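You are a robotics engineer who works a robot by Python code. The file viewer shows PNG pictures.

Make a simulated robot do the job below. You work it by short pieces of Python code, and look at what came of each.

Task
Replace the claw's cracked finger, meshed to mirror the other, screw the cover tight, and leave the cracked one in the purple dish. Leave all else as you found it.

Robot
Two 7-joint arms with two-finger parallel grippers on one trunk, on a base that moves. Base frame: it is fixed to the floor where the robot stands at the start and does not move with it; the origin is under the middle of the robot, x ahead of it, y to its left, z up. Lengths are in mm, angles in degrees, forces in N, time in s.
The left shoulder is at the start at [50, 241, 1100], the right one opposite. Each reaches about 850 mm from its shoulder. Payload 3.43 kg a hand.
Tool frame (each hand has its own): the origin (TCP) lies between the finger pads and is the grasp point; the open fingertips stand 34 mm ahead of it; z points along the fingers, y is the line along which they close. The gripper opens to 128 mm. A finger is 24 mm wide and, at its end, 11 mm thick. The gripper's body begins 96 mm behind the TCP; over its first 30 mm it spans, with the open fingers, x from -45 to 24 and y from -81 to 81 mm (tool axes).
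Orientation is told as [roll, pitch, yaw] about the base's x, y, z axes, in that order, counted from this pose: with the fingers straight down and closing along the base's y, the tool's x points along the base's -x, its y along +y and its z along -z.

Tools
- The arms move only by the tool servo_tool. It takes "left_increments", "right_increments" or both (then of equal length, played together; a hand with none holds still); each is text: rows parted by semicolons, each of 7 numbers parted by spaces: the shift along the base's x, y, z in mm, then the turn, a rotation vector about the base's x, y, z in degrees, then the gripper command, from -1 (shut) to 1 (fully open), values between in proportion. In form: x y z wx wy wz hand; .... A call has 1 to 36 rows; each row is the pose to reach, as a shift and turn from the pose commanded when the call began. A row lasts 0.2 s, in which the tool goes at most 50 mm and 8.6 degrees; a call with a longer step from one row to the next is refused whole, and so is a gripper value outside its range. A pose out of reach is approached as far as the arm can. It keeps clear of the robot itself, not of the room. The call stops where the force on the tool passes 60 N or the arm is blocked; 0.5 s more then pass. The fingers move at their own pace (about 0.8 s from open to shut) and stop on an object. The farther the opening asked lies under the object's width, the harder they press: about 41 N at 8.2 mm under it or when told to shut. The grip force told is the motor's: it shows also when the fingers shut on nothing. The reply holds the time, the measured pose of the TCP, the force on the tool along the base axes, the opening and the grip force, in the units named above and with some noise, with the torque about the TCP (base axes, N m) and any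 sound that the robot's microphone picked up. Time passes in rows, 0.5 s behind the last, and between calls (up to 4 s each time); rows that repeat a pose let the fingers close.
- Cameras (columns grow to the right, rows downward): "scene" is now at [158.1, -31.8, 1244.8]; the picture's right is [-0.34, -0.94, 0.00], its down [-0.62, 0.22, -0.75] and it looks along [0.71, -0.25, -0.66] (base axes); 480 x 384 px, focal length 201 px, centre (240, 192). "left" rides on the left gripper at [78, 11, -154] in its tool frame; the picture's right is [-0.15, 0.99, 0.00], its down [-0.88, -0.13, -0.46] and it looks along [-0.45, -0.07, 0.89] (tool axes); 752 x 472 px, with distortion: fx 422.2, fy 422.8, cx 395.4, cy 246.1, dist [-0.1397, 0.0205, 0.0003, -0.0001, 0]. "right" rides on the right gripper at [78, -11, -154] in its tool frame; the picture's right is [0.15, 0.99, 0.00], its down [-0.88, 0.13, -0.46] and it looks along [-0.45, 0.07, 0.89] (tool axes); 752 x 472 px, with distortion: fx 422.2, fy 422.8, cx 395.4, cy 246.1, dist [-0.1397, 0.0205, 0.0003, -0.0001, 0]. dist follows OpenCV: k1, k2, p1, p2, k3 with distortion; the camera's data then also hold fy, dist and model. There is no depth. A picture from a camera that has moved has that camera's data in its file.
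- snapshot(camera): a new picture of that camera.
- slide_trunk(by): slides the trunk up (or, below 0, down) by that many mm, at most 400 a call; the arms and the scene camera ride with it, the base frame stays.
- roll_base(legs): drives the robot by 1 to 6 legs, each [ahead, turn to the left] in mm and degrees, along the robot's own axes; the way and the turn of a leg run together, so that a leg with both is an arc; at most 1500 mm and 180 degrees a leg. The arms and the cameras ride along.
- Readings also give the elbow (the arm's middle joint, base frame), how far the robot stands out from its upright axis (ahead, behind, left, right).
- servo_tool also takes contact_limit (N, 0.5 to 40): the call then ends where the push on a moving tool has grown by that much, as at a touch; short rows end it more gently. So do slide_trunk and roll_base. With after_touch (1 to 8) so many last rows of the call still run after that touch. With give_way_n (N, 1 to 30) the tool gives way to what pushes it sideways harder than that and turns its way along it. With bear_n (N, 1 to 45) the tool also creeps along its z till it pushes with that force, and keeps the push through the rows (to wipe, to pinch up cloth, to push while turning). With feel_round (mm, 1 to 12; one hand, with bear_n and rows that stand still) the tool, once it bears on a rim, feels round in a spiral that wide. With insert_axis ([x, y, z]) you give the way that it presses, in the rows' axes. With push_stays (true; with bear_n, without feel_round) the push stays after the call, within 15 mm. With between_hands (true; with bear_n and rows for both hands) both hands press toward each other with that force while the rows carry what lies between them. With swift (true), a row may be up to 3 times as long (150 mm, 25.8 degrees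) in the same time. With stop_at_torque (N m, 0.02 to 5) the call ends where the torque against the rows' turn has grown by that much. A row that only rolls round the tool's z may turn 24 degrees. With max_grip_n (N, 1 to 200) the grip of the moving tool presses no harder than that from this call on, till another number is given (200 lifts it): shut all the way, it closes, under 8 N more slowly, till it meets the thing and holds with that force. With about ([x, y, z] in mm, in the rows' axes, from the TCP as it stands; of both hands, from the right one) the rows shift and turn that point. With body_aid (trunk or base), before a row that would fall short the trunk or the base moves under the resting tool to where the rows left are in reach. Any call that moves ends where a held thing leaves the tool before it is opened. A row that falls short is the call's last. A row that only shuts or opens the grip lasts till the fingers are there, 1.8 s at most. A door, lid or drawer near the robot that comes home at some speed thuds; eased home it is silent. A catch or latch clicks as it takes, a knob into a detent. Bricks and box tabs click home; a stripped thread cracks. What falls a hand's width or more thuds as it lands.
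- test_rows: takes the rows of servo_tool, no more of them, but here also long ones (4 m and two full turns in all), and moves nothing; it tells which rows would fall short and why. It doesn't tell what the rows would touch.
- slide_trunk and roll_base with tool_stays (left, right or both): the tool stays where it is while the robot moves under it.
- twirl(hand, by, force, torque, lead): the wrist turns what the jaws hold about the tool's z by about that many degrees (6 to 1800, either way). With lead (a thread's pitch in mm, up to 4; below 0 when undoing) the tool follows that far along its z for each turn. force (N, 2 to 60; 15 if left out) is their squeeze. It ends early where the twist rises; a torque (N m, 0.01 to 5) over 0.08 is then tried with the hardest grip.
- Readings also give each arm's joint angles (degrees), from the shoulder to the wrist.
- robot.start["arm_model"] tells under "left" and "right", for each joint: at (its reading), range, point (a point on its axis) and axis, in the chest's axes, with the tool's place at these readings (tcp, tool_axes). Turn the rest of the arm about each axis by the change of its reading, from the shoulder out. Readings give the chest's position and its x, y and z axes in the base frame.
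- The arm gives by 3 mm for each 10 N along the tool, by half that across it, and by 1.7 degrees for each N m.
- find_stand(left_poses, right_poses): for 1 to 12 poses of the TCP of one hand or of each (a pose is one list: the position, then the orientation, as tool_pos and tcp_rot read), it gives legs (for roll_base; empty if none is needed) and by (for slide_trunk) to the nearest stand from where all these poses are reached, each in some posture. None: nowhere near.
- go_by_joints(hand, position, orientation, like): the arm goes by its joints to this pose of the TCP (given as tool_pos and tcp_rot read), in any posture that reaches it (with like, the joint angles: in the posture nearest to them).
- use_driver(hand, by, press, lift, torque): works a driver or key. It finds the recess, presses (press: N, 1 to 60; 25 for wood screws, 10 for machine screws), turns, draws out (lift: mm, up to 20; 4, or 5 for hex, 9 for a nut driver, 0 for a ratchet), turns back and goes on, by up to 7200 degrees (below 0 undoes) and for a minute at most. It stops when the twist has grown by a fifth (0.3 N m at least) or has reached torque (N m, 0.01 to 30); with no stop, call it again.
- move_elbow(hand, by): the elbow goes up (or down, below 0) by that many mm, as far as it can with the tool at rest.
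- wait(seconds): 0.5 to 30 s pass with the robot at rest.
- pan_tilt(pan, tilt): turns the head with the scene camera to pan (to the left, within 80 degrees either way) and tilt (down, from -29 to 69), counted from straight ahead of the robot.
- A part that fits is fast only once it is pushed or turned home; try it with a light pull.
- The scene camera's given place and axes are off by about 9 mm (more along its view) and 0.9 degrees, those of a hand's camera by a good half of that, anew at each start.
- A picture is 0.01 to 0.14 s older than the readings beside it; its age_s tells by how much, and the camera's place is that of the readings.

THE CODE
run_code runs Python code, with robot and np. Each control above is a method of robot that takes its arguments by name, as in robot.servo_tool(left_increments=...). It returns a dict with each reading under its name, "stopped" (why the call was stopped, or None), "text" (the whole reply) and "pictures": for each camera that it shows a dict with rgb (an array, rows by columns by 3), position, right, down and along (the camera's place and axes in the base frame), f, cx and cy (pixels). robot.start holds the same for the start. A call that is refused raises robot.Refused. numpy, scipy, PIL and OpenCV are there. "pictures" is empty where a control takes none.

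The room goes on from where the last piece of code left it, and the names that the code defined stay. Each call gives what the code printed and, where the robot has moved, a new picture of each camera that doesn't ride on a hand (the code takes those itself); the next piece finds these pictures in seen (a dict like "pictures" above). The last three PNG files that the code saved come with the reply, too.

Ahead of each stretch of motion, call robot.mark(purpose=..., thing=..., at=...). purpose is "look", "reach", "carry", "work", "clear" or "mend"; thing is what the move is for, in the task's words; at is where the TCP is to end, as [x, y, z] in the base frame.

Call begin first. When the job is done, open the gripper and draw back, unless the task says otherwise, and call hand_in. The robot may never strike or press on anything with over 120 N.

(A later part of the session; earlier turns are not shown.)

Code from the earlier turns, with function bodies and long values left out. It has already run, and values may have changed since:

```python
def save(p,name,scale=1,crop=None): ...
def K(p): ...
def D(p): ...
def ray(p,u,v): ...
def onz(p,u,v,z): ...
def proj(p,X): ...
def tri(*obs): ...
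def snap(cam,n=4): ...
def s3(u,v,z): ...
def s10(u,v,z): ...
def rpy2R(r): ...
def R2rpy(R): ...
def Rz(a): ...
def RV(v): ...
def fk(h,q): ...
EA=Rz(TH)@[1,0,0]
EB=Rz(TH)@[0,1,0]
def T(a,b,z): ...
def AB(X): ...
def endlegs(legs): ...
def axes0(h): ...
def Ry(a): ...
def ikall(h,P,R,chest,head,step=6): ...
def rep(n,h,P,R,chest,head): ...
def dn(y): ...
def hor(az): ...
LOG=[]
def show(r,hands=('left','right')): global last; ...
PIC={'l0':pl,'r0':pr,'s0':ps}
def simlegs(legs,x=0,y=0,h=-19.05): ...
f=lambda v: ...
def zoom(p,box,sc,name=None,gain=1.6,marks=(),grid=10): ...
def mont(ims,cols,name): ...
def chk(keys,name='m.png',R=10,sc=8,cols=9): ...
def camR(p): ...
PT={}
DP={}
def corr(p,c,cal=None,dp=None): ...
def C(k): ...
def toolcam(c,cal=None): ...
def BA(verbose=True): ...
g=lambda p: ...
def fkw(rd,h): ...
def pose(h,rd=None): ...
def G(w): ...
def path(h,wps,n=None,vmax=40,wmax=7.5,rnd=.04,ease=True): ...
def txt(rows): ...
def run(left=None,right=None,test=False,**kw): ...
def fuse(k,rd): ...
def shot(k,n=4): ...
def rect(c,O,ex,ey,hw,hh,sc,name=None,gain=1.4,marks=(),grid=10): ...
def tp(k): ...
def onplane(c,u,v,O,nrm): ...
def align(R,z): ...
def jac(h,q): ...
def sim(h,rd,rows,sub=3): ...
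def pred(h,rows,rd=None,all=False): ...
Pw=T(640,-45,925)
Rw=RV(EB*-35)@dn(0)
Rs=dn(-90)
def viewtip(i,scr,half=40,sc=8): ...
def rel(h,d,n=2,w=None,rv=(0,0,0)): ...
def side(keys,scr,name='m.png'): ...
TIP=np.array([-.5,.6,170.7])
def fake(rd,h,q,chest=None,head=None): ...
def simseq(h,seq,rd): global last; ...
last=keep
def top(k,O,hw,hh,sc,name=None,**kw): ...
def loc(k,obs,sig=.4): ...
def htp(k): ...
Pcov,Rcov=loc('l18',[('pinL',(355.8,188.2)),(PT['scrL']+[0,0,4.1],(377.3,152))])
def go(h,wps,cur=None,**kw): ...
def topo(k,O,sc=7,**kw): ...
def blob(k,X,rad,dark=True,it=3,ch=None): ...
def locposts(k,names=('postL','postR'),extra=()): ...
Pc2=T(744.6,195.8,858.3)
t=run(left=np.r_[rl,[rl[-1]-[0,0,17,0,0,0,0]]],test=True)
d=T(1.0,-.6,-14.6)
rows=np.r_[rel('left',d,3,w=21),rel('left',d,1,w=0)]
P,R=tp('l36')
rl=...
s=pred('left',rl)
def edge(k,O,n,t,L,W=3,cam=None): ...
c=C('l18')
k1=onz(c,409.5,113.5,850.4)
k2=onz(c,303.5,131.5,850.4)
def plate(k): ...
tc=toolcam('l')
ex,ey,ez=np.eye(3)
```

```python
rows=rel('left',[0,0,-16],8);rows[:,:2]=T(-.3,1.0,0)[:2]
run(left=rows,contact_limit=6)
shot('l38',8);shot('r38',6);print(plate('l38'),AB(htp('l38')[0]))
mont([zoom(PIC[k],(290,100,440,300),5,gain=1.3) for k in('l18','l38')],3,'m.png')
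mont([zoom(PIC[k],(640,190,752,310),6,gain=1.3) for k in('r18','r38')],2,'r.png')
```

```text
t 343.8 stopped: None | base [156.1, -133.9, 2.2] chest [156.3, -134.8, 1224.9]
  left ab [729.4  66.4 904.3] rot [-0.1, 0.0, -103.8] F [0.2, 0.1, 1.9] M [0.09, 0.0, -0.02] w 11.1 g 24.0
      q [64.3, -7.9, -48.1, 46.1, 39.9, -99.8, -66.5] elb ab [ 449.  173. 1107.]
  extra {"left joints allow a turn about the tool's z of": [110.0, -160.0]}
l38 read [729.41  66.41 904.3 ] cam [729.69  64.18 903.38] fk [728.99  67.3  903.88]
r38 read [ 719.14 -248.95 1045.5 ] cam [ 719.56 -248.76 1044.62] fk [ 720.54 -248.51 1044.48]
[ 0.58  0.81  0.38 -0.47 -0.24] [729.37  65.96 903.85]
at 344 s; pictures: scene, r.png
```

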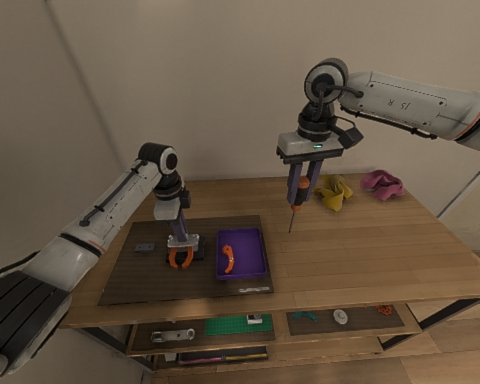

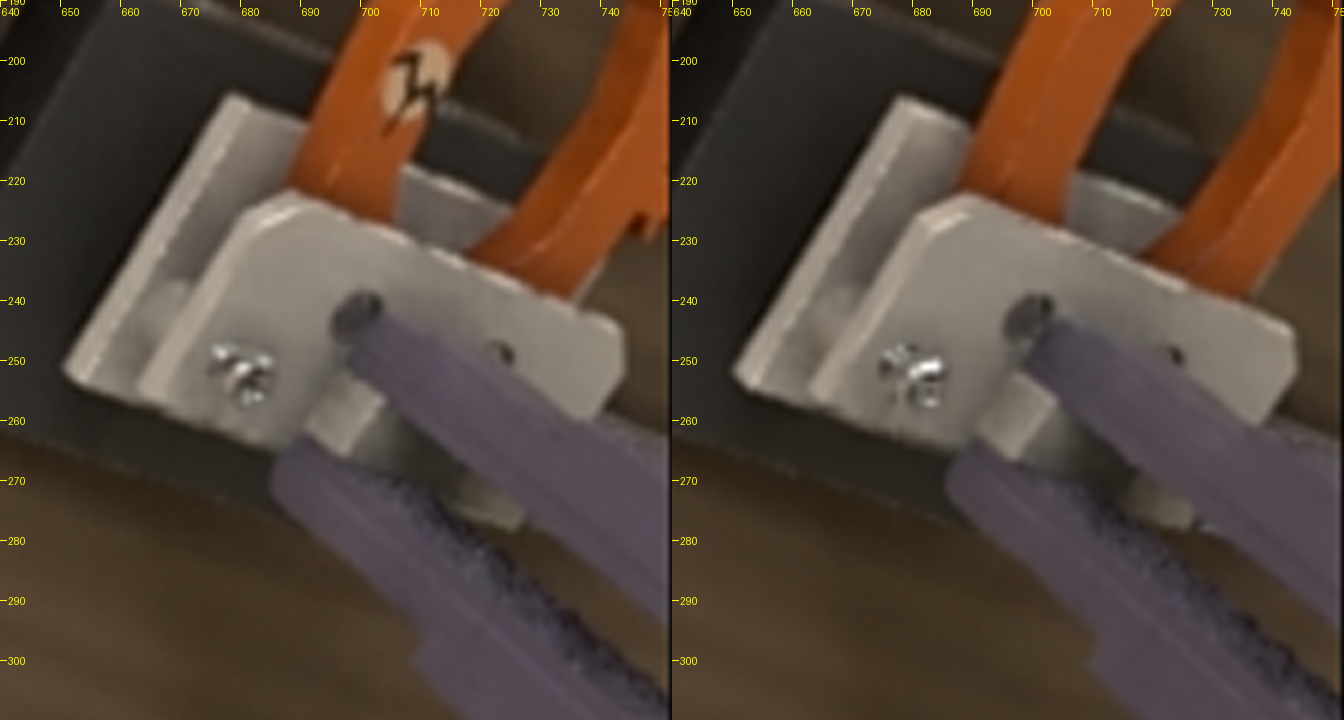

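```python
mont([zoom(PIC[k],(290,100,440,300),5,gain=1.3) for k in('l18','l38')],2,'m2.png')
```

```text
at 344 s; pictures: m2.png
```

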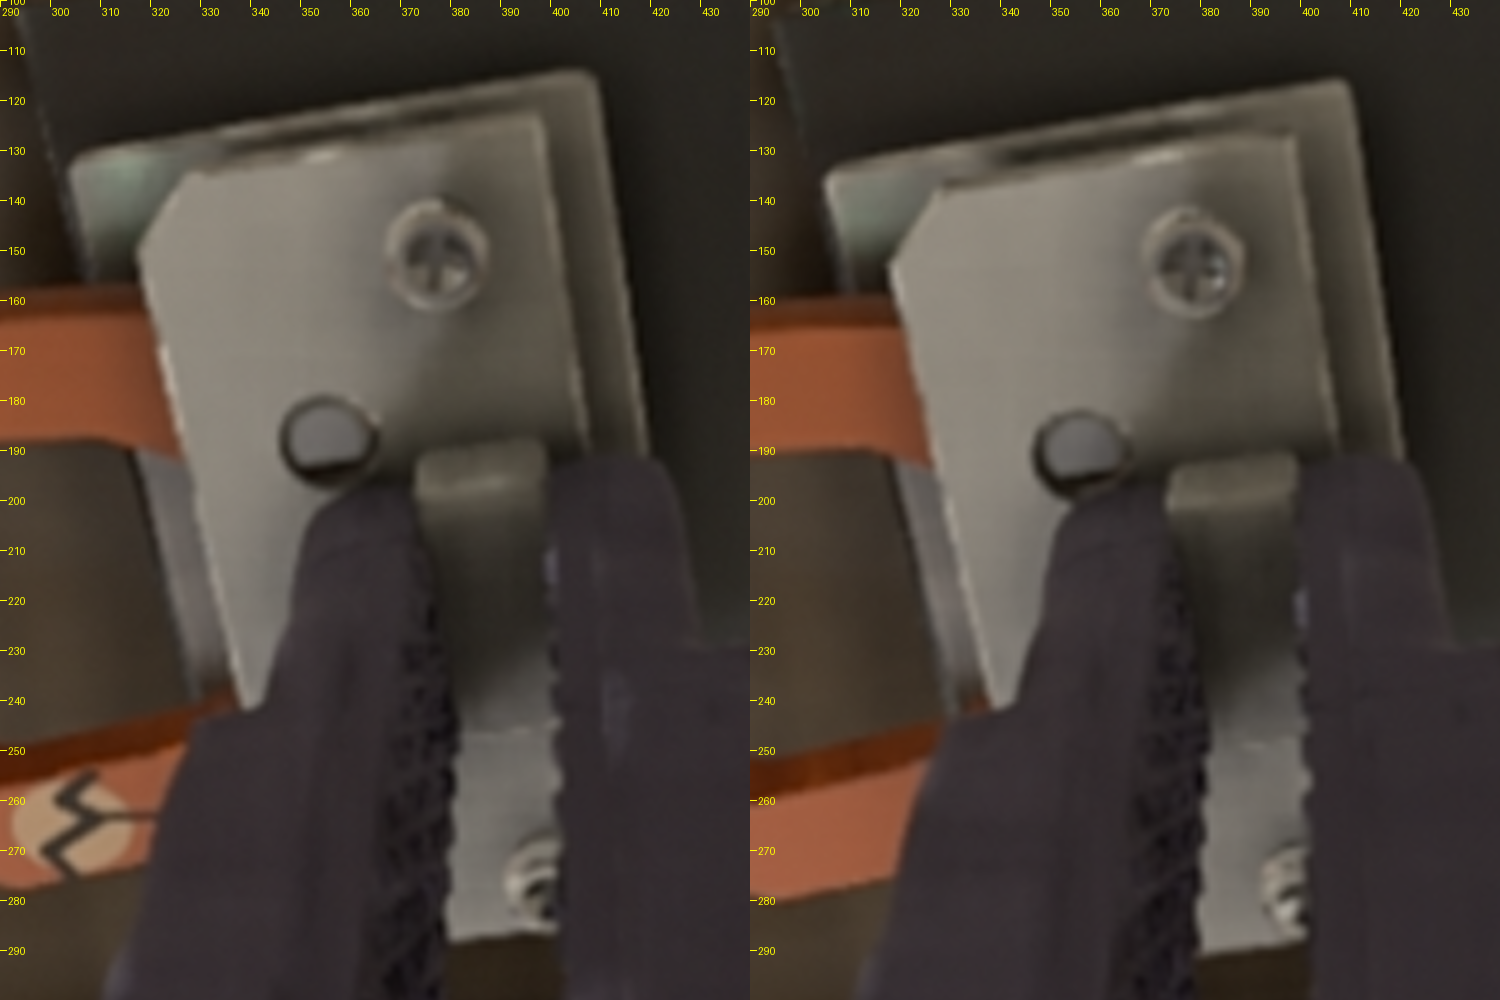

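```python
P0,Ra=pose('left')
rl=path('left',[(P0+[0,0,26],None,24),(P0+T(-12,-15,34),RV(EB*-5)@dn(-78),24),(Pw,Rw,24)],vmax=25,rnd=.02);rl[:,6]=24;rl=np.r_[[[0,0,1,0,0,0,24]],rl]
print([AB(P0+a[:3]+RV(a[3:6])@Ra@[0,0,34]).round().tolist() for a in rl])
s=pred('left',rl);rd=simseq('left',[('base',52)],fake(LOG[-1],'left',s[-1,:7]));print(rd['left_joint angles']);t=run(left=rl,test=True)
if 'every row' in t['text'] and s[:,8].max()<272:
    robot.mark(purpose='clear',thing='cover',at=Pw.round(1).tolist())
    run(left=rl)
    PsL=PT['scrL']+[0,0,4.1+7]-Rs@TIP
    robot.mark(purpose='carry',thing='screwdriver',at=PsL.round(1).tolist())
    r=robot.roll_base(legs=[[52,0]],tool_stays='left');show(r)
    shot('l39',6);shot('r39');side(['l15','l39'],'scrL','l.png');side(['l15','l39'],'scrR','r.png')
    mont([zoom(PIC[k],(490,80,660,250),4,gain=1.3) for k in('l15','l39')],2,'m.png')
```

```text
[[729.0, 66.0, 871.0], [729.0, 66.0, 878.0], [729.0, 65.0, 894.0], [724.0, 58.0, 901.0], [719.0, 49.0, 904.0], [714.0, 40.0, 903.0], [708.0, 30.0, 902.0], [703.0, 21.0, 901.0], [698.0, 12.0, 901.0], [692.0, 4.0, 900.0], [687.0, -5.0, 900.0], [682.0, -13.0, 899.0], [677.0, -21.0, 898.0], [671.0, -29.0, 898.0], [666.0, -37.0, 898.0], [661.0, -43.0, 897.0], [660.0, -45.0, 897.0]]
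pred left 17 rows; end [ 24. -10. -50. 104.  -8. -99.  34. 315. 124. 954.] max elbow b 190.0 min margins [ 90.  13.  97.  40. 124.  10. 106.]
[  19.13   -8.83  -55.62  112.37  -11.98 -103.16   36.42]
every row is in reach
t 347.7 stopped: None | base [156.1, -133.9, 2.2] chest [156.6, -134.9, 1225.0]
  left ab [641.  -46.1 923.2] rot [0.0, -35.3, -13.6] F [0.3, -0.1, 0.5] M [0.0, -0.01, 0.0] w 24.0 g 0.2
      q [25.6, -8.7, -51.3, 104.2, -6.4, -98.4, 35.7] elb ab [319. 134. 955.]
  extra {"left joints allow a turn about the tool's z of": [290.0, -10.0]}
t 349.3 stopped: None | base [209.7, -134.0, 2.4] chest [206.1, -133.8, 1226.1]
  left ab [639.5 -44.5 923.9] rot [0.0, -35.3, -13.7] F [-0.2, 0.6, -0.6] M [-0.03, -0.02, 0.04] w 24.0 g 0.2
      q [20.3, -7.7, -56.7, 112.4, -10.8, -103.2, 38.2] elb ab [343. 141. 943.]
  right ab [ 769.1 -234.3 1045.1] rot [0.0, 0.2, -3.6] F [0.0, 0.6, -1.0] M [0.01, 0.03, 0.03] w 29.2 g 41.2
      q [93.1, 55.2, -84.3, 97.8, -86.9, 98.2, -131.0] elb ab [ 599. -478. 1239.]
l39 read [639.49 -44.55 923.9 ] cam [638.03 -45.31 923.28] fk [637.63 -44.84 924.4 ]
r39 read [ 769.09 -234.31 1045.1 ] cam [ 769.65 -235.7  1044.47] fk [ 768.37 -235.76 1044.97]
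at 349 s; pictures: scene, l.png, r.png, m.png
```

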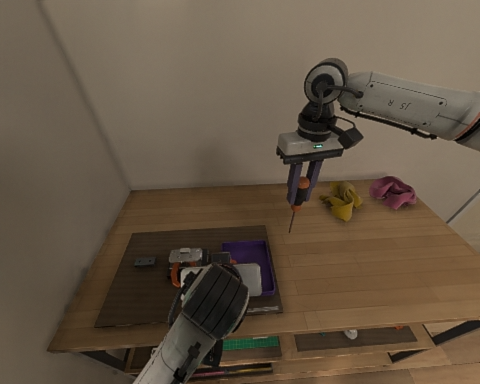

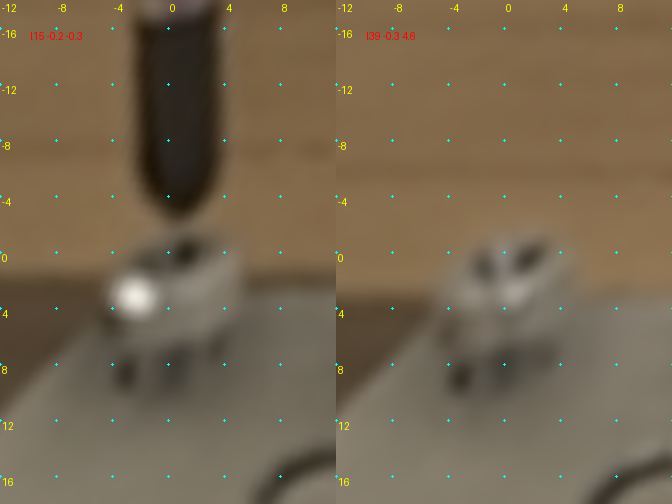

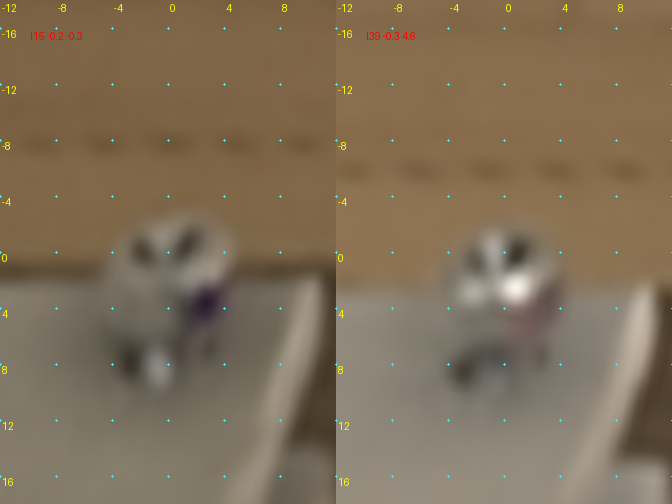

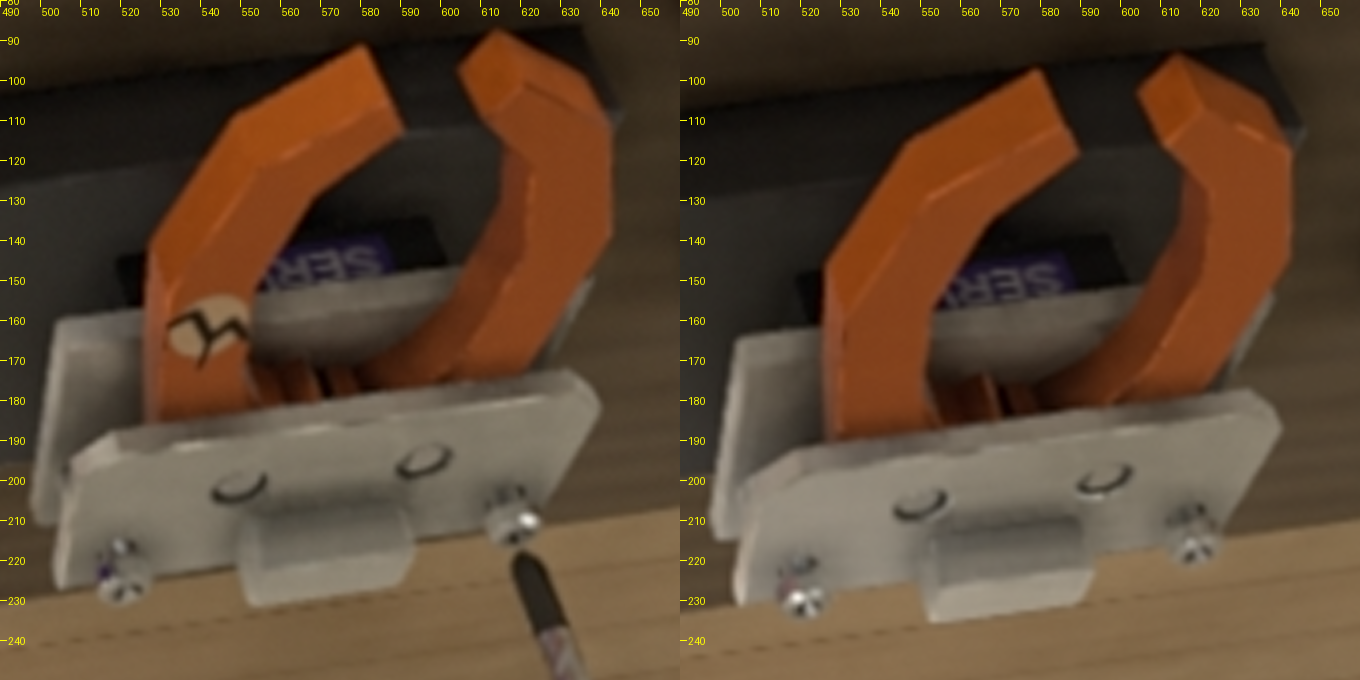

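```python
TIP=np.array([-.5,-.2,170.3]);Rs=dn(-60);PsL=PT['scrL']+[0,0,4.1+6]-Rs@TIP
rr=path('right',[(PsL+T(12,-110,24),dn(-40),0),(PsL+T(0,-4,22),Rs,0),(PsL,Rs,0)],vmax=32,rnd=.015)
rr=np.r_[rr[:-1],[rr[-1]+[0,0,5,0,0,0,0]],rr[-1:]]
Q0,Qa=pose('right');print([AB(Q0+a[:3]-[0,0,170.3]).round().tolist() for a in rr])
pred('right',rr);t=run(right=rr,test=True)
if 'every row' in t['text']:
    run(right=rr);shot('l40',6);shot('r40',6);side(['l39','l40'],'scrL','l.png');viewtip(40,'scrL',30,11)
```

```text
[[768.0, -225.0, 876.0], [765.0, -204.0, 879.0], [762.0, -175.0, 883.0], [758.0, -146.0, 887.0], [754.0, -117.0, 891.0], [750.0, -88.0, 895.0], [747.0, -59.0, 899.0], [743.0, -30.0, 902.0], [739.0, -1.0, 905.0], [736.0, 29.0, 904.0], [733.0, 58.0, 904.0], [729.0, 87.0, 903.0], [728.0, 98.0, 891.0], [728.0, 100.0, 886.0], [728.0, 100.0, 881.0]]
pred right 15 rows; end [  96.   -2.  -87.   58.  -86.   95.  -44.  634. -186. 1259.] max elbow b -186.0 min margins [72. 21. 60. 46. 77. 16. 44.]
every row is in reach
t 352.7 stopped: None | base [209.6, -134.0, 2.4] chest [207.0, -133.5, 1224.2]
  right ab [ 728.9  100.2 1049.9] rot [0.1, -0.2, -73.9] F [0.6, -0.6, -1.3] M [-0.05, -0.01, 0.0] w 29.2 g 40.7
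      q [96.1, -2.1, -87.5, 57.2, -86.2, 95.2, -44.2] elb ab [ 636. -183. 1258.]
  extra {"right joints allow a turn about the tool's z of": [220.0, -120.0]}
l40 read [639.87 -44.45 923.8 ] cam [638.48 -45.31 923.16] fk [638.92 -44.19 923.43]
r40 read [ 728.95  100.17 1049.9 ] cam [ 727.43   99.61 1050.11] fk [ 727.96  100.92 1050.42]
l40 screw [617.93 211.41] tip [622.97 222.66]
r40 screw [395.87 141.27] tip [395.93 143.39]
at 353 s; pictures: scene, l.png, m.png
```

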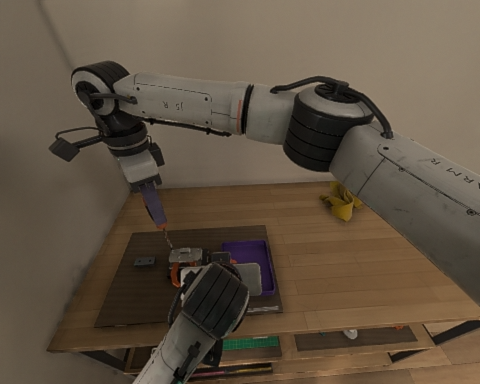

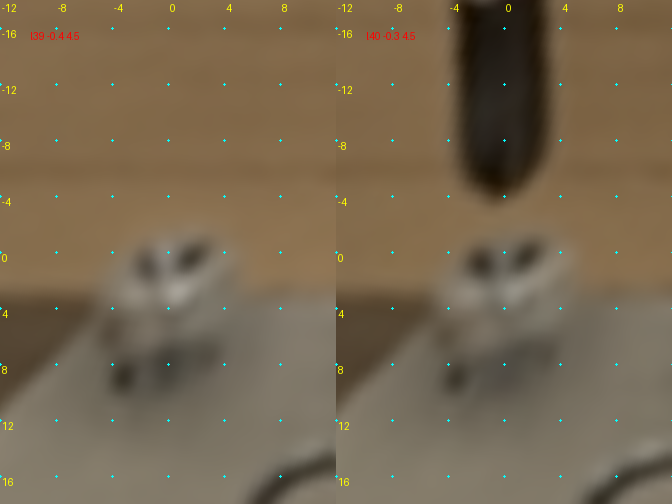

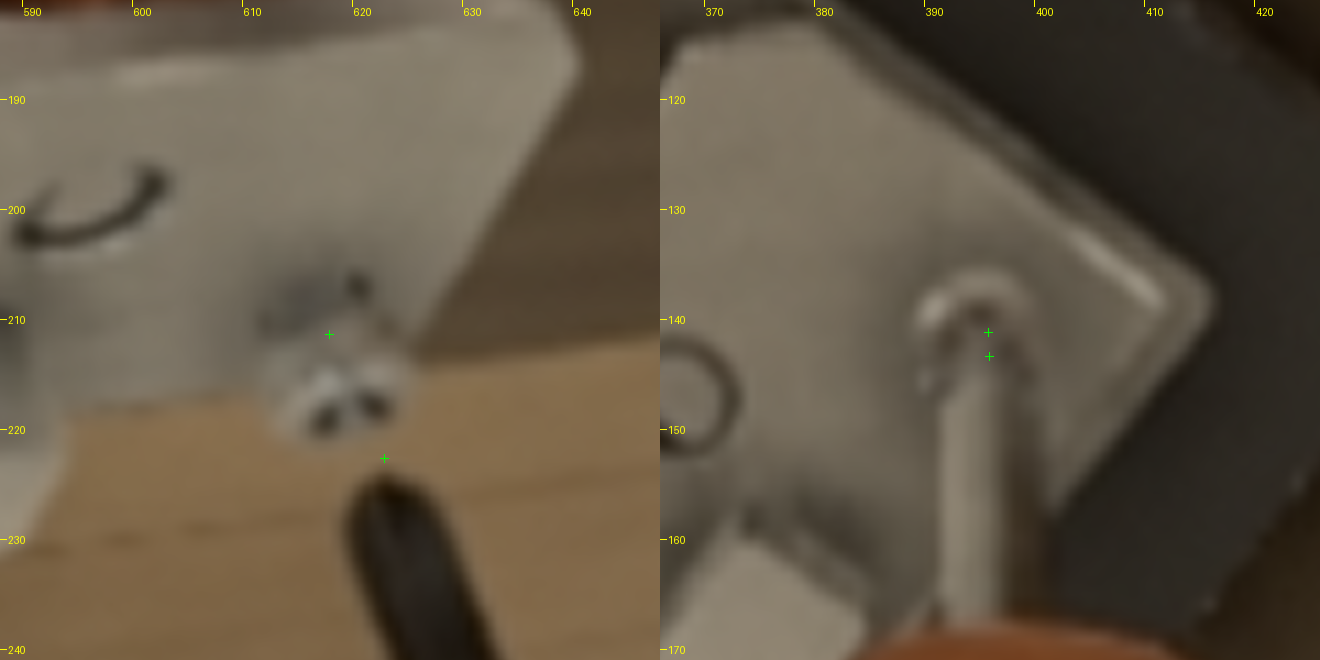

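```python
robot.mark(purpose='work',thing="cover's left screw",at=pose('right')[0].round(1).tolist())
r=robot.use_driver(hand='right',by=2400,press=10,lift=4);show(r,['right']);print(r['text'][-140:])
shot('l41');shot('r41');side(['l13','l40','l41'],'scrL','l.png');viewtip(41,'scrL',30,11)
```

```text
t 407.4 stopped: None | base [209.6, -134.0, 2.4] chest [206.9, -133.5, 1224.2]
  right ab [ 728.3   97.7 1045.8] rot [-0.1, 0.1, 123.5] F [0.2, 0.2, -1.3] M [-0.02, 0.01, -0.02] w 29.2 g 40.7
      q [96.7, -1.5, -89.6, 58.1, -84.5, 93.7, 118.5] elb ab [ 634. -184. 1264.]
  extra {'turned': 811.0}
.9, -133.5, 1224.2]
chest axes: [[0.9992, 0.0389, 0.0], [-0.0389, 0.9992, 0.0], [0.0, 0.0, 1.0]]
head pan, tilt: [-19.8, 41.4]
turned: 811.0
l41 read [639.78 -44.48 924.  ] cam [638.4  -45.35 923.41] fk [638.86 -44.94 923.99]
r41 read [ 728.31   97.75 1045.8 ] cam [ 729.48   98.77 1046.4 ] fk [ 727.86   98.83 1045.85]
l41 screw [618.12 210.92] tip [619.99 217.2 ]
r41 screw [395.71 142.3 ] tip [395.93 143.39]
at 407 s; pictures: scene, l.png, m.png
```

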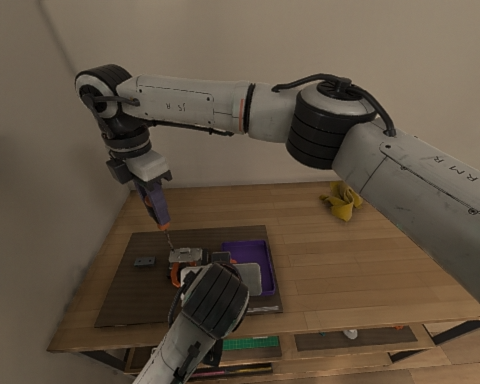

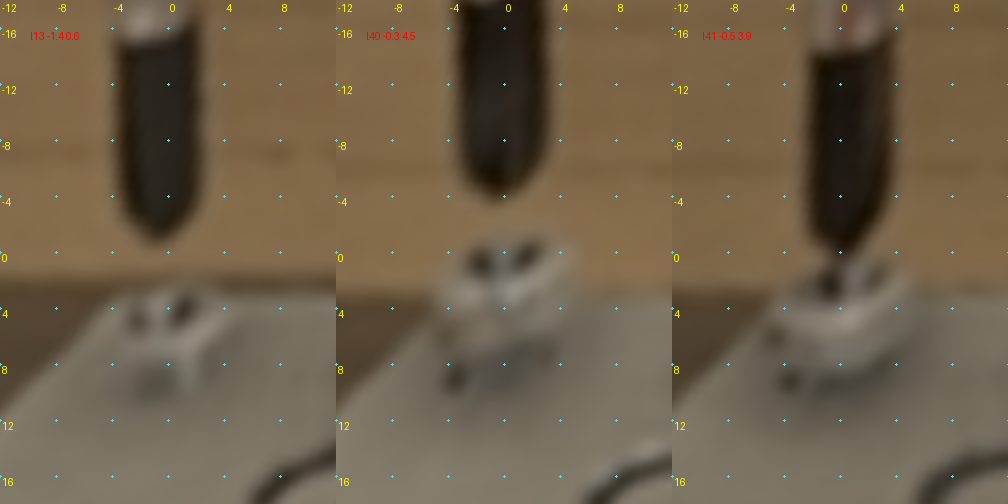

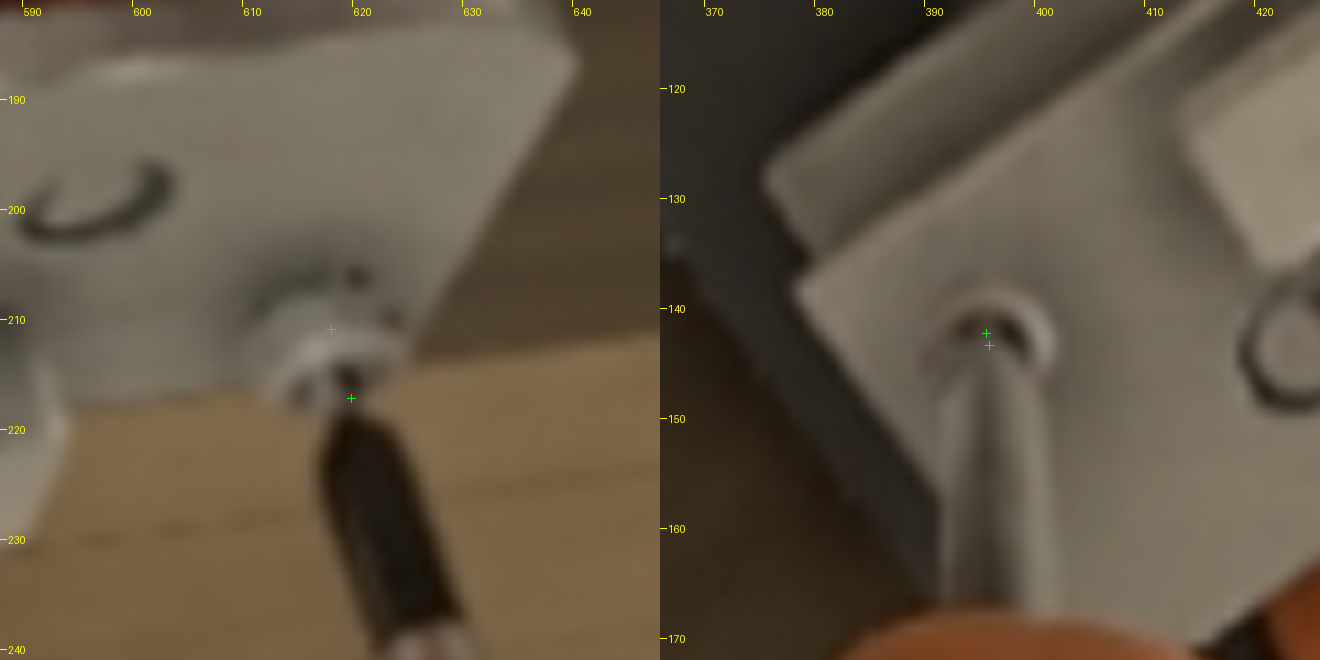

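```python
r=robot.use_driver(hand='right',by=2400,press=10,lift=4);show(r,['right']);print(r['text'][-200:])
shot('l42');shot('r42');side(['l13','l40','l41','l42'],'scrL','l.png');viewtip(42,'scrL',30,11)
```

```text
t 456.8 stopped: None | base [209.6, -134.0, 2.4] chest [207.0, -133.6, 1224.2]
  right ab [ 727.5   99.  1044.8] rot [-0.2, 0.1, 143.3] F [-0.2, -0.7, -1.2] M [-0.03, -0.03, -0.05] w 29.2 g 40.9
      q [96.1, -1.2, -88.9, 58.6, -85.4, 93.8, 98.9] elb ab [ 635. -189. 1258.]
  extra {'turned': 913.0}
5.0, 280.0, 298.0, 293.0]
chest position: [207.0, -133.6, 1224.2]
chest axes: [[0.9992, 0.0389, -0.0001], [-0.0389, 0.9992, 0.0001], [0.0001, -0.0001, 1.0]]
head pan, tilt: [-19.8, 41.4]
turned: 913.0
l42 read [639.9  -44.55 924.  ] cam [638.41 -45.44 923.38] fk [638.94 -44.99 923.95]
r42 read [ 727.49   98.99 1044.8 ] cam [ 728.47   97.87 1043.56] fk [ 728.09   98.28 1043.98]
l42 screw [618.27 210.91] tip [619.66 214.2 ]
r42 screw [395.52 141.97] tip [395.93 143.39]
at 457 s; pictures: scene, l.png, m.png
```

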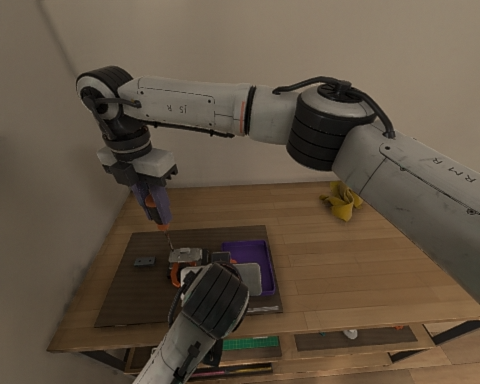

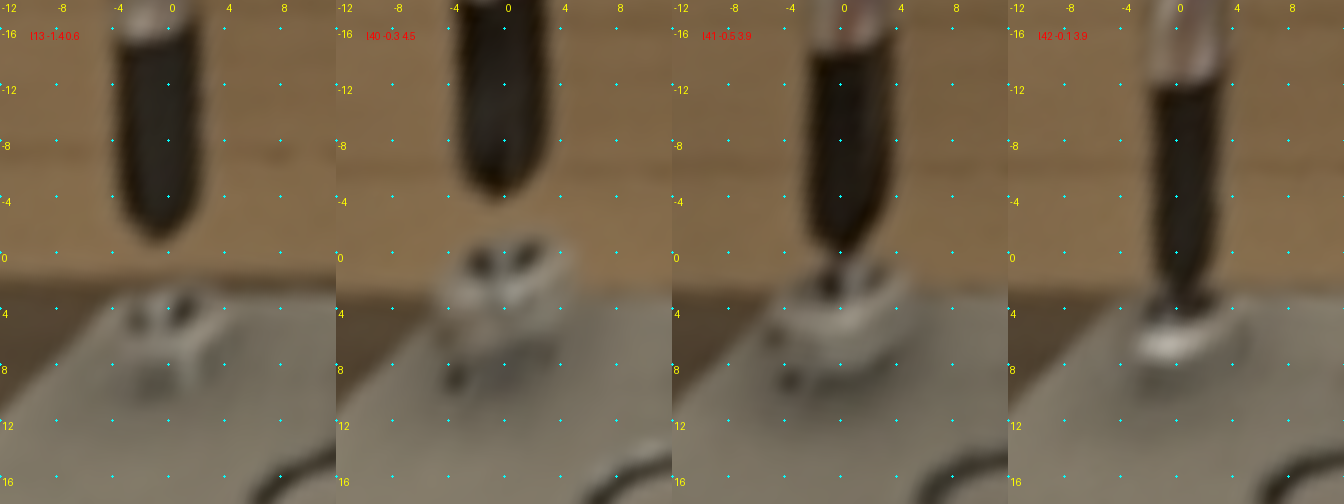

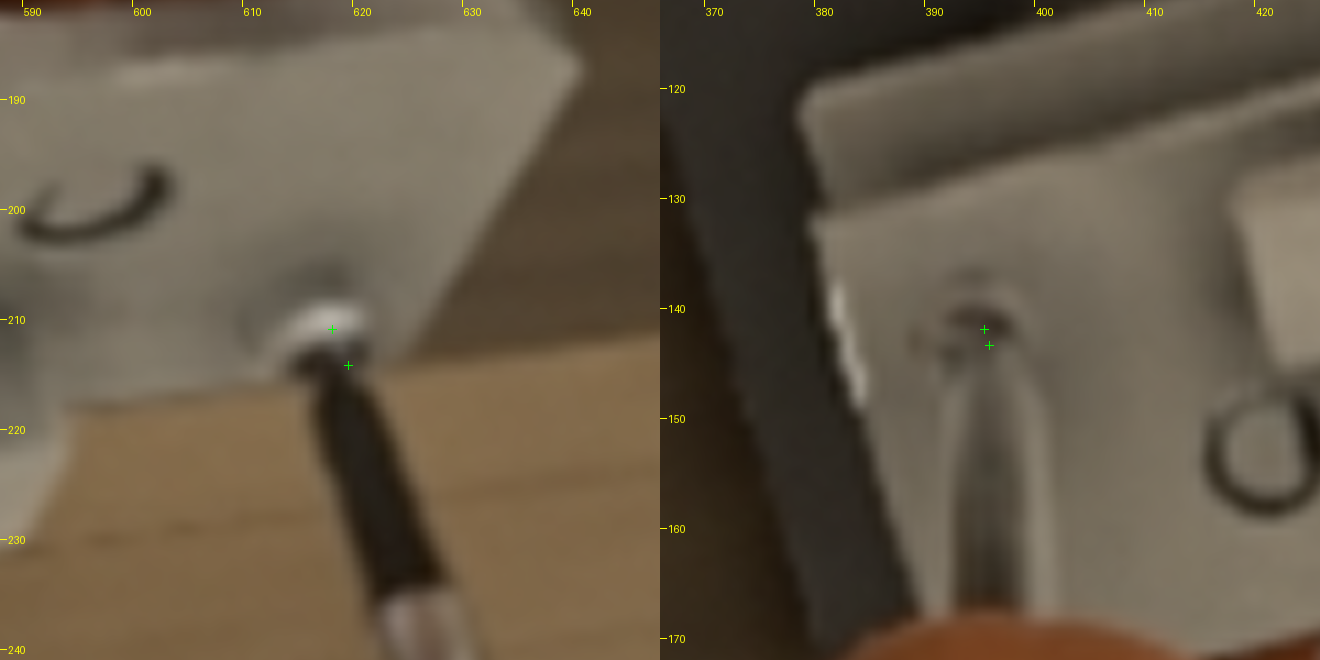

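```python
r=robot.use_driver(hand='right',by=720,press=10,lift=4);show(r,['right']);print(r['text'][-200:])
shot('l43');shot('r43');side(['l13','l41','l42','l43'],'scrL','l.png');viewtip(43,'scrL',30,11);side(['l15','l39','l43'],'scrR','r.png')
```

```text
t 465.4 stopped: the twist has grown | base [209.6, -134.0, 2.4] chest [206.9, -133.5, 1224.0]
  right ab [ 728.9   99.2 1039. ] rot [-0.2, 0.4, -159.3] F [0.2, -0.4, 0.3] M [0.02, 0.01, 0.0] w 29.2 g 40.9
      q [95.2, -1.2, -88.3, 58.6, -86.6, 93.7, 41.6] elb ab [ 636. -189. 1252.]
  extra {'turned': 122.0}
.0, 293.0]
chest position: [206.9, -133.5, 1224.0]
chest axes: [[0.9992, 0.0389, 0.0], [-0.0389, 0.9992, 0.0], [0.0, 0.0, 1.0]]
head pan, tilt: [-19.8, 41.4]
turned: 122.0
stopped: the twist has grown
l43 read [639.75 -44.38 923.9 ] cam [638.35 -45.21 923.25] fk [638.85 -44.21 923.27]
r43 read [ 728.87   99.22 1039.  ] cam [ 728.2   100.44 1039.21] fk [ 729.13   98.98 1039.14]
l43 screw [617.76 211.46] tip [617.93 208.7 ]
r43 screw [396.65 145.14] tip [395.93 143.39]
at 465 s; pictures: scene, l.png, m.png, r.png
```

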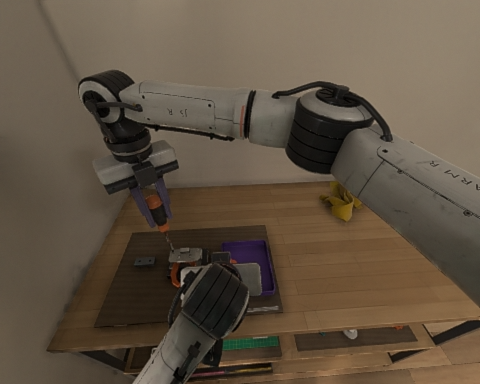

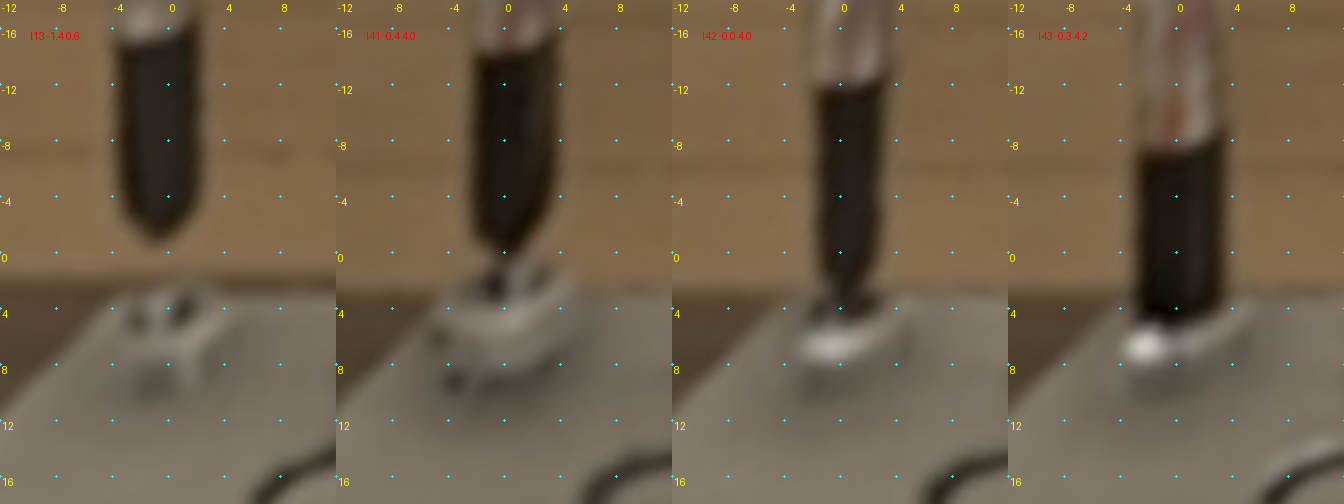

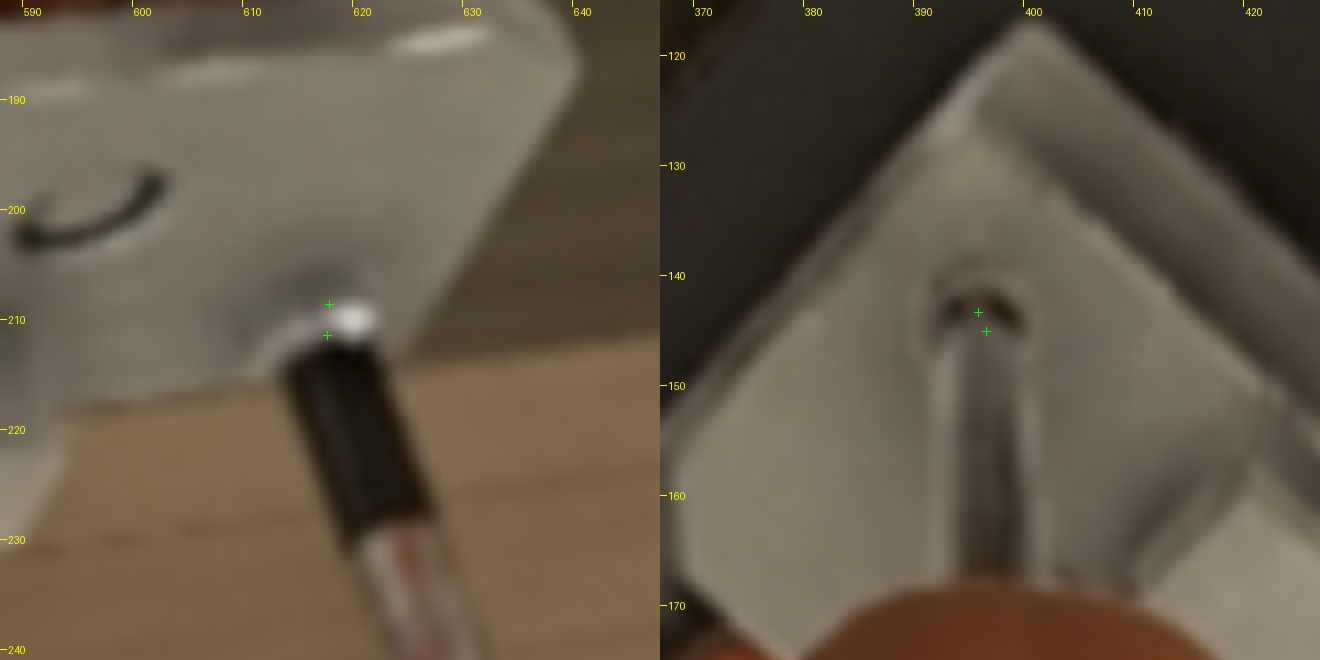

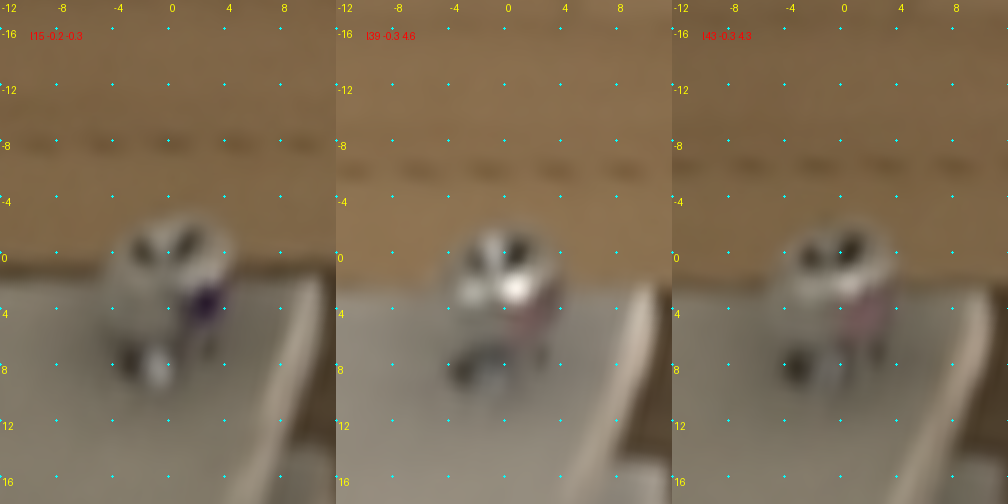

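```python
Rs=dn(-110);PsR=PT['scrR']+T(0,.4,4.1+6)-Rs@TIP;Q0,Qa=pose('right')
rr=path('right',[(Q0+[0,0,25],None,0),(PsR+[0,0,13],Rs,0),(PsR,Rs,0)],vmax=16,wmax=8,rnd=.03)
print([AB(Q0+a[:3]-[0,0,170.3]).round().tolist() for a in rr]);pred('right',rr);t=run(right=rr,test=True)
if 'every row' in t['text']:
    robot.mark(purpose='carry',thing='screwdriver',at=PsR.round(1).tolist())
    run(right=rr);shot('l44',6);shot('r44',6);side(['l43','l44'],'scrR','l.png');viewtip(44,'scrR',30,11)
```

```text
[[729.0, 99.0, 874.0], [729.0, 99.0, 885.0], [729.0, 93.0, 894.0], [729.0, 79.0, 894.0], [729.0, 65.0, 894.0], [729.0, 51.0, 894.0], [729.0, 37.0, 894.0], [729.0, 34.0, 886.0], [729.0, 34.0, 881.0]]
pred right 9 rows; end [  96.   12.  -87.   74.  -86.   96.    9.  653. -255. 1255.] max elbow b -187.0 min margins [ 73.  22.  59.  56.  78.  18. 130.]
every row is in reach
t 467.6 stopped: None | base [209.6, -134.0, 2.4] chest [207.0, -133.4, 1224.2]
  right ab [ 729.6   35.2 1050.1] rot [0.0, 0.0, -124.0] F [0.1, -0.1, -0.1] M [0.01, -0.01, -0.03] w 29.2 g 40.6
      q [95.5, 11.6, -86.6, 74.4, -85.9, 95.9, 9.5] elb ab [ 656. -253. 1256.]
  extra {"right joints allow a turn about the tool's z of": [160.0, -180.0]}
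l44 read [639.85 -44.35 923.7 ] cam [638.32 -45.12 923.14] fk [638.9  -44.12 923.44]
r44 read [ 729.55   35.24 1050.1 ] cam [ 728.     34.19 1050.92] fk [ 728.58   34.11 1050.39]
l44 screw [520.05 224.49] tip [524.57 236.2 ]
r44 screw [397.09 141.24] tip [395.93 143.39]
at 468 s; pictures: scene, l.png, m.png
```

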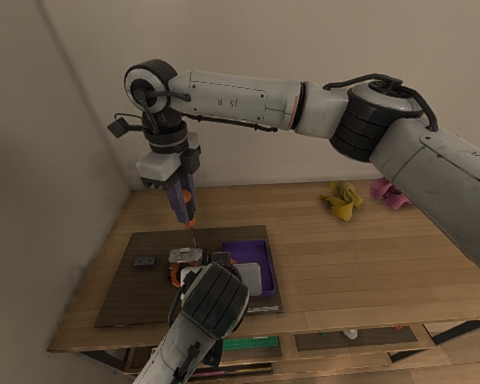

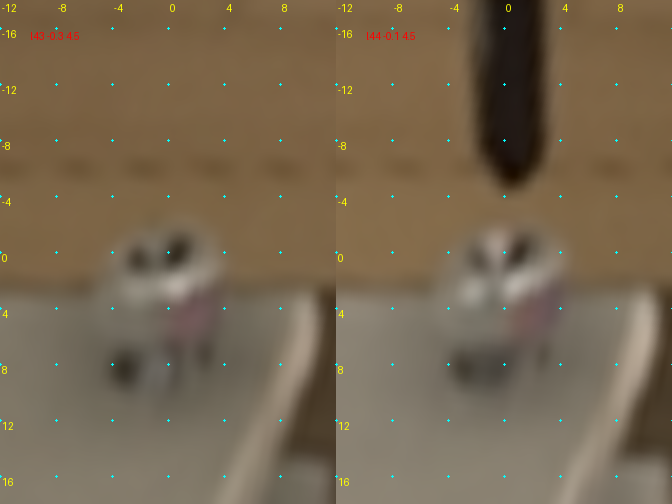

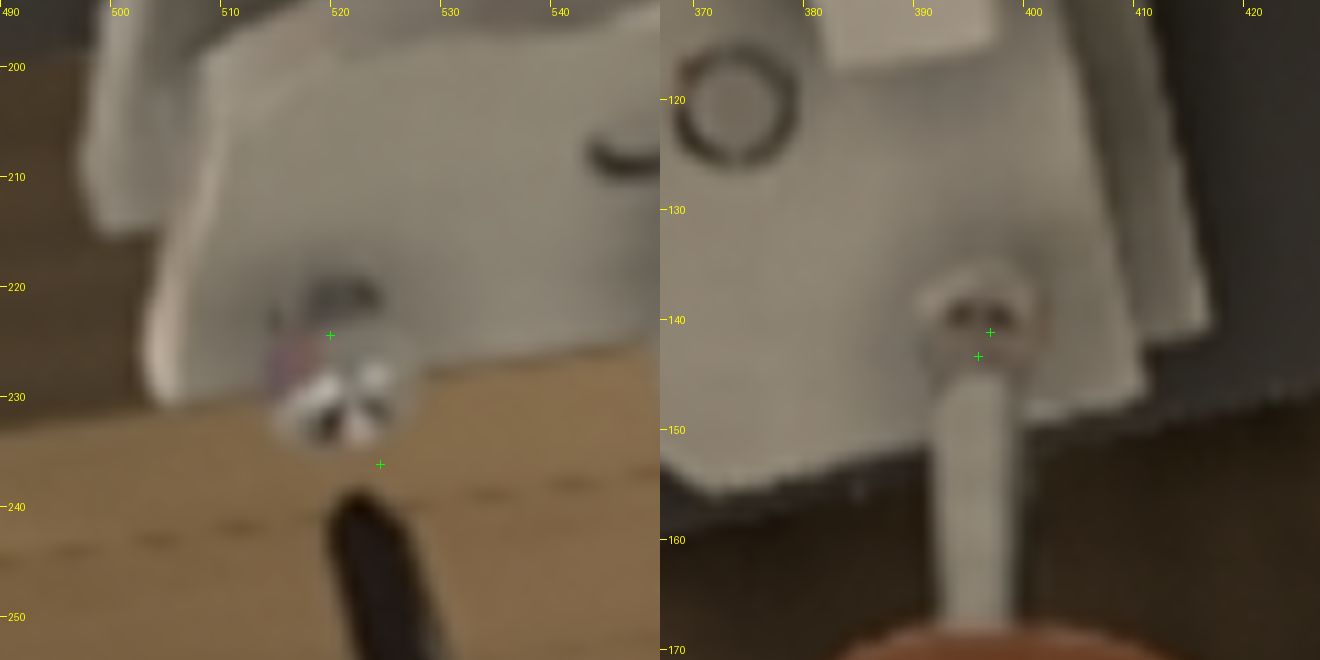

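```python
robot.mark(purpose='work',thing="cover's right screw",at=pose('right')[0].round(1).tolist())
r=robot.use_driver(hand='right',by=2400,press=10,lift=4);show(r,['right']);print(r['text'][-140:])
shot('l45');shot('r45');side(['l8','l44','l45'],'scrR','l.png');viewtip(45,'scrR',30,11)
```

```text
t 527.5 stopped: None | base [209.6, -134.0, 2.4] chest [207.0, -133.6, 1224.2]
  right ab [ 730.3   32.5 1047. ] rot [0.0, 0.2, 117.8] F [-0.4, 0.4, -0.4] M [-0.02, 0.02, -0.01] w 29.0 g 40.9
      q [93.5, 11.9, -84.3, 74.9, -88.4, 97.2, 127.8] elb ab [ 650. -257. 1247.]
  extra {'turned': 566.0}
24.2]
chest axes: [[0.9992, 0.0389, -0.0001], [-0.0389, 0.9992, 0.0001], [0.0001, -0.0001, 1.0]]
head pan, tilt: [-19.8, 41.4]
turned: 566.0
l45 read [639.9  -44.55 924.  ] cam [638.51 -45.42 923.39] fk [638.94 -44.99 923.95]
r45 read [ 730.32   32.54 1047.  ] cam [ 730.96   33.11 1047.47] fk [ 729.66   31.88 1046.47]
l45 screw [520.66 223.83] tip [521.31 233.01]
r45 screw [396.75 143.88] tip [395.93 143.39]
at 528 s; pictures: scene, l.png, m.png
```

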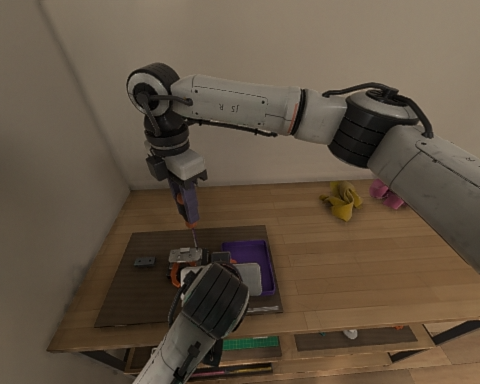

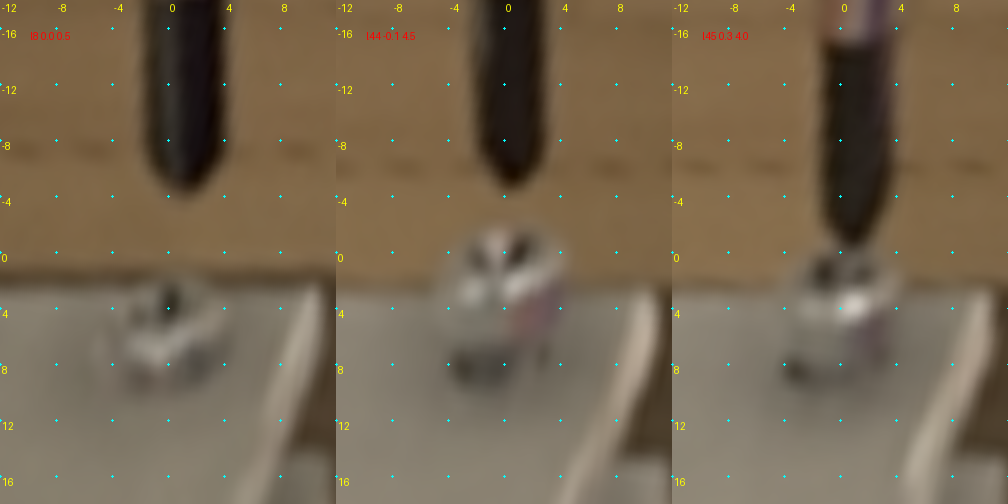

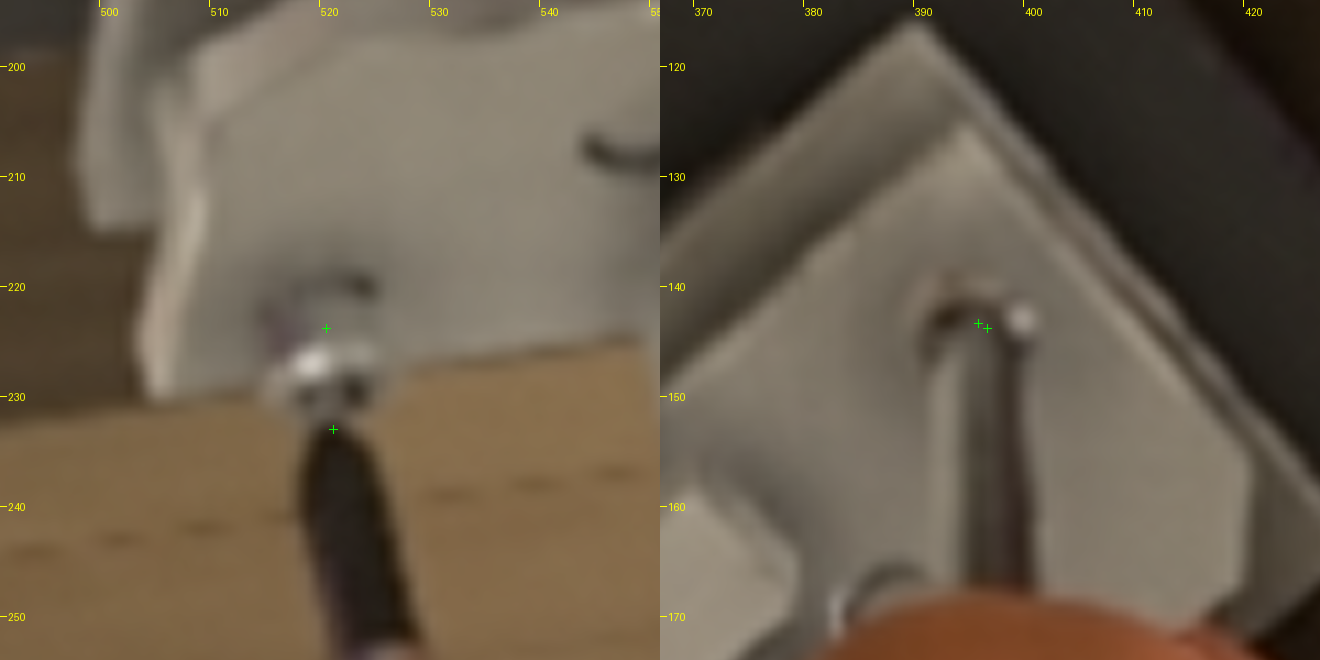

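```python
r=robot.use_driver(hand='right',by=2400,press=10,lift=4);show(r,['right']);print(r['text'][-140:])
shot('l46');shot('r46');side(['l8','l44','l45','l46'],'scrR','l.png');viewtip(46,'scrR',30,11)
```

```text
t 578.8 stopped: None | base [209.6, -134.0, 2.4] chest [206.9, -133.6, 1224.2]
  right ab [ 729.5   33.5 1045.4] rot [0.2, 0.5, 137.5] F [-0.4, 0.2, -0.8] M [-0.04, 0.01, -0.03] w 29.0 g 41.3
      q [92.0, 11.2, -82.2, 74.5, -90.6, 98.7, 108.2] elb ab [ 656. -251. 1240.]
  extra {'turned': 913.0}
3.6, 1224.2]
chest axes: [[0.9992, 0.0389, 0.0], [-0.0389, 0.9992, 0.0001], [0.0, -0.0001, 1.0]]
head pan, tilt: [-19.8, 41.4]
turned: 913.0
l46 read [639.92 -44.65 924.  ] cam [638.42 -45.44 923.38] fk [638.87 -45.   923.99]
r46 read [ 729.47   33.47 1045.4 ] cam [ 730.27   34.71 1044.69] fk [ 729.49   34.11 1045.44]
l46 screw [520.71 223.83] tip [521.55 230.33]
r46 screw [396.42 144.12] tip [395.93 143.39]
at 579 s; pictures: scene, l.png, m.png
```

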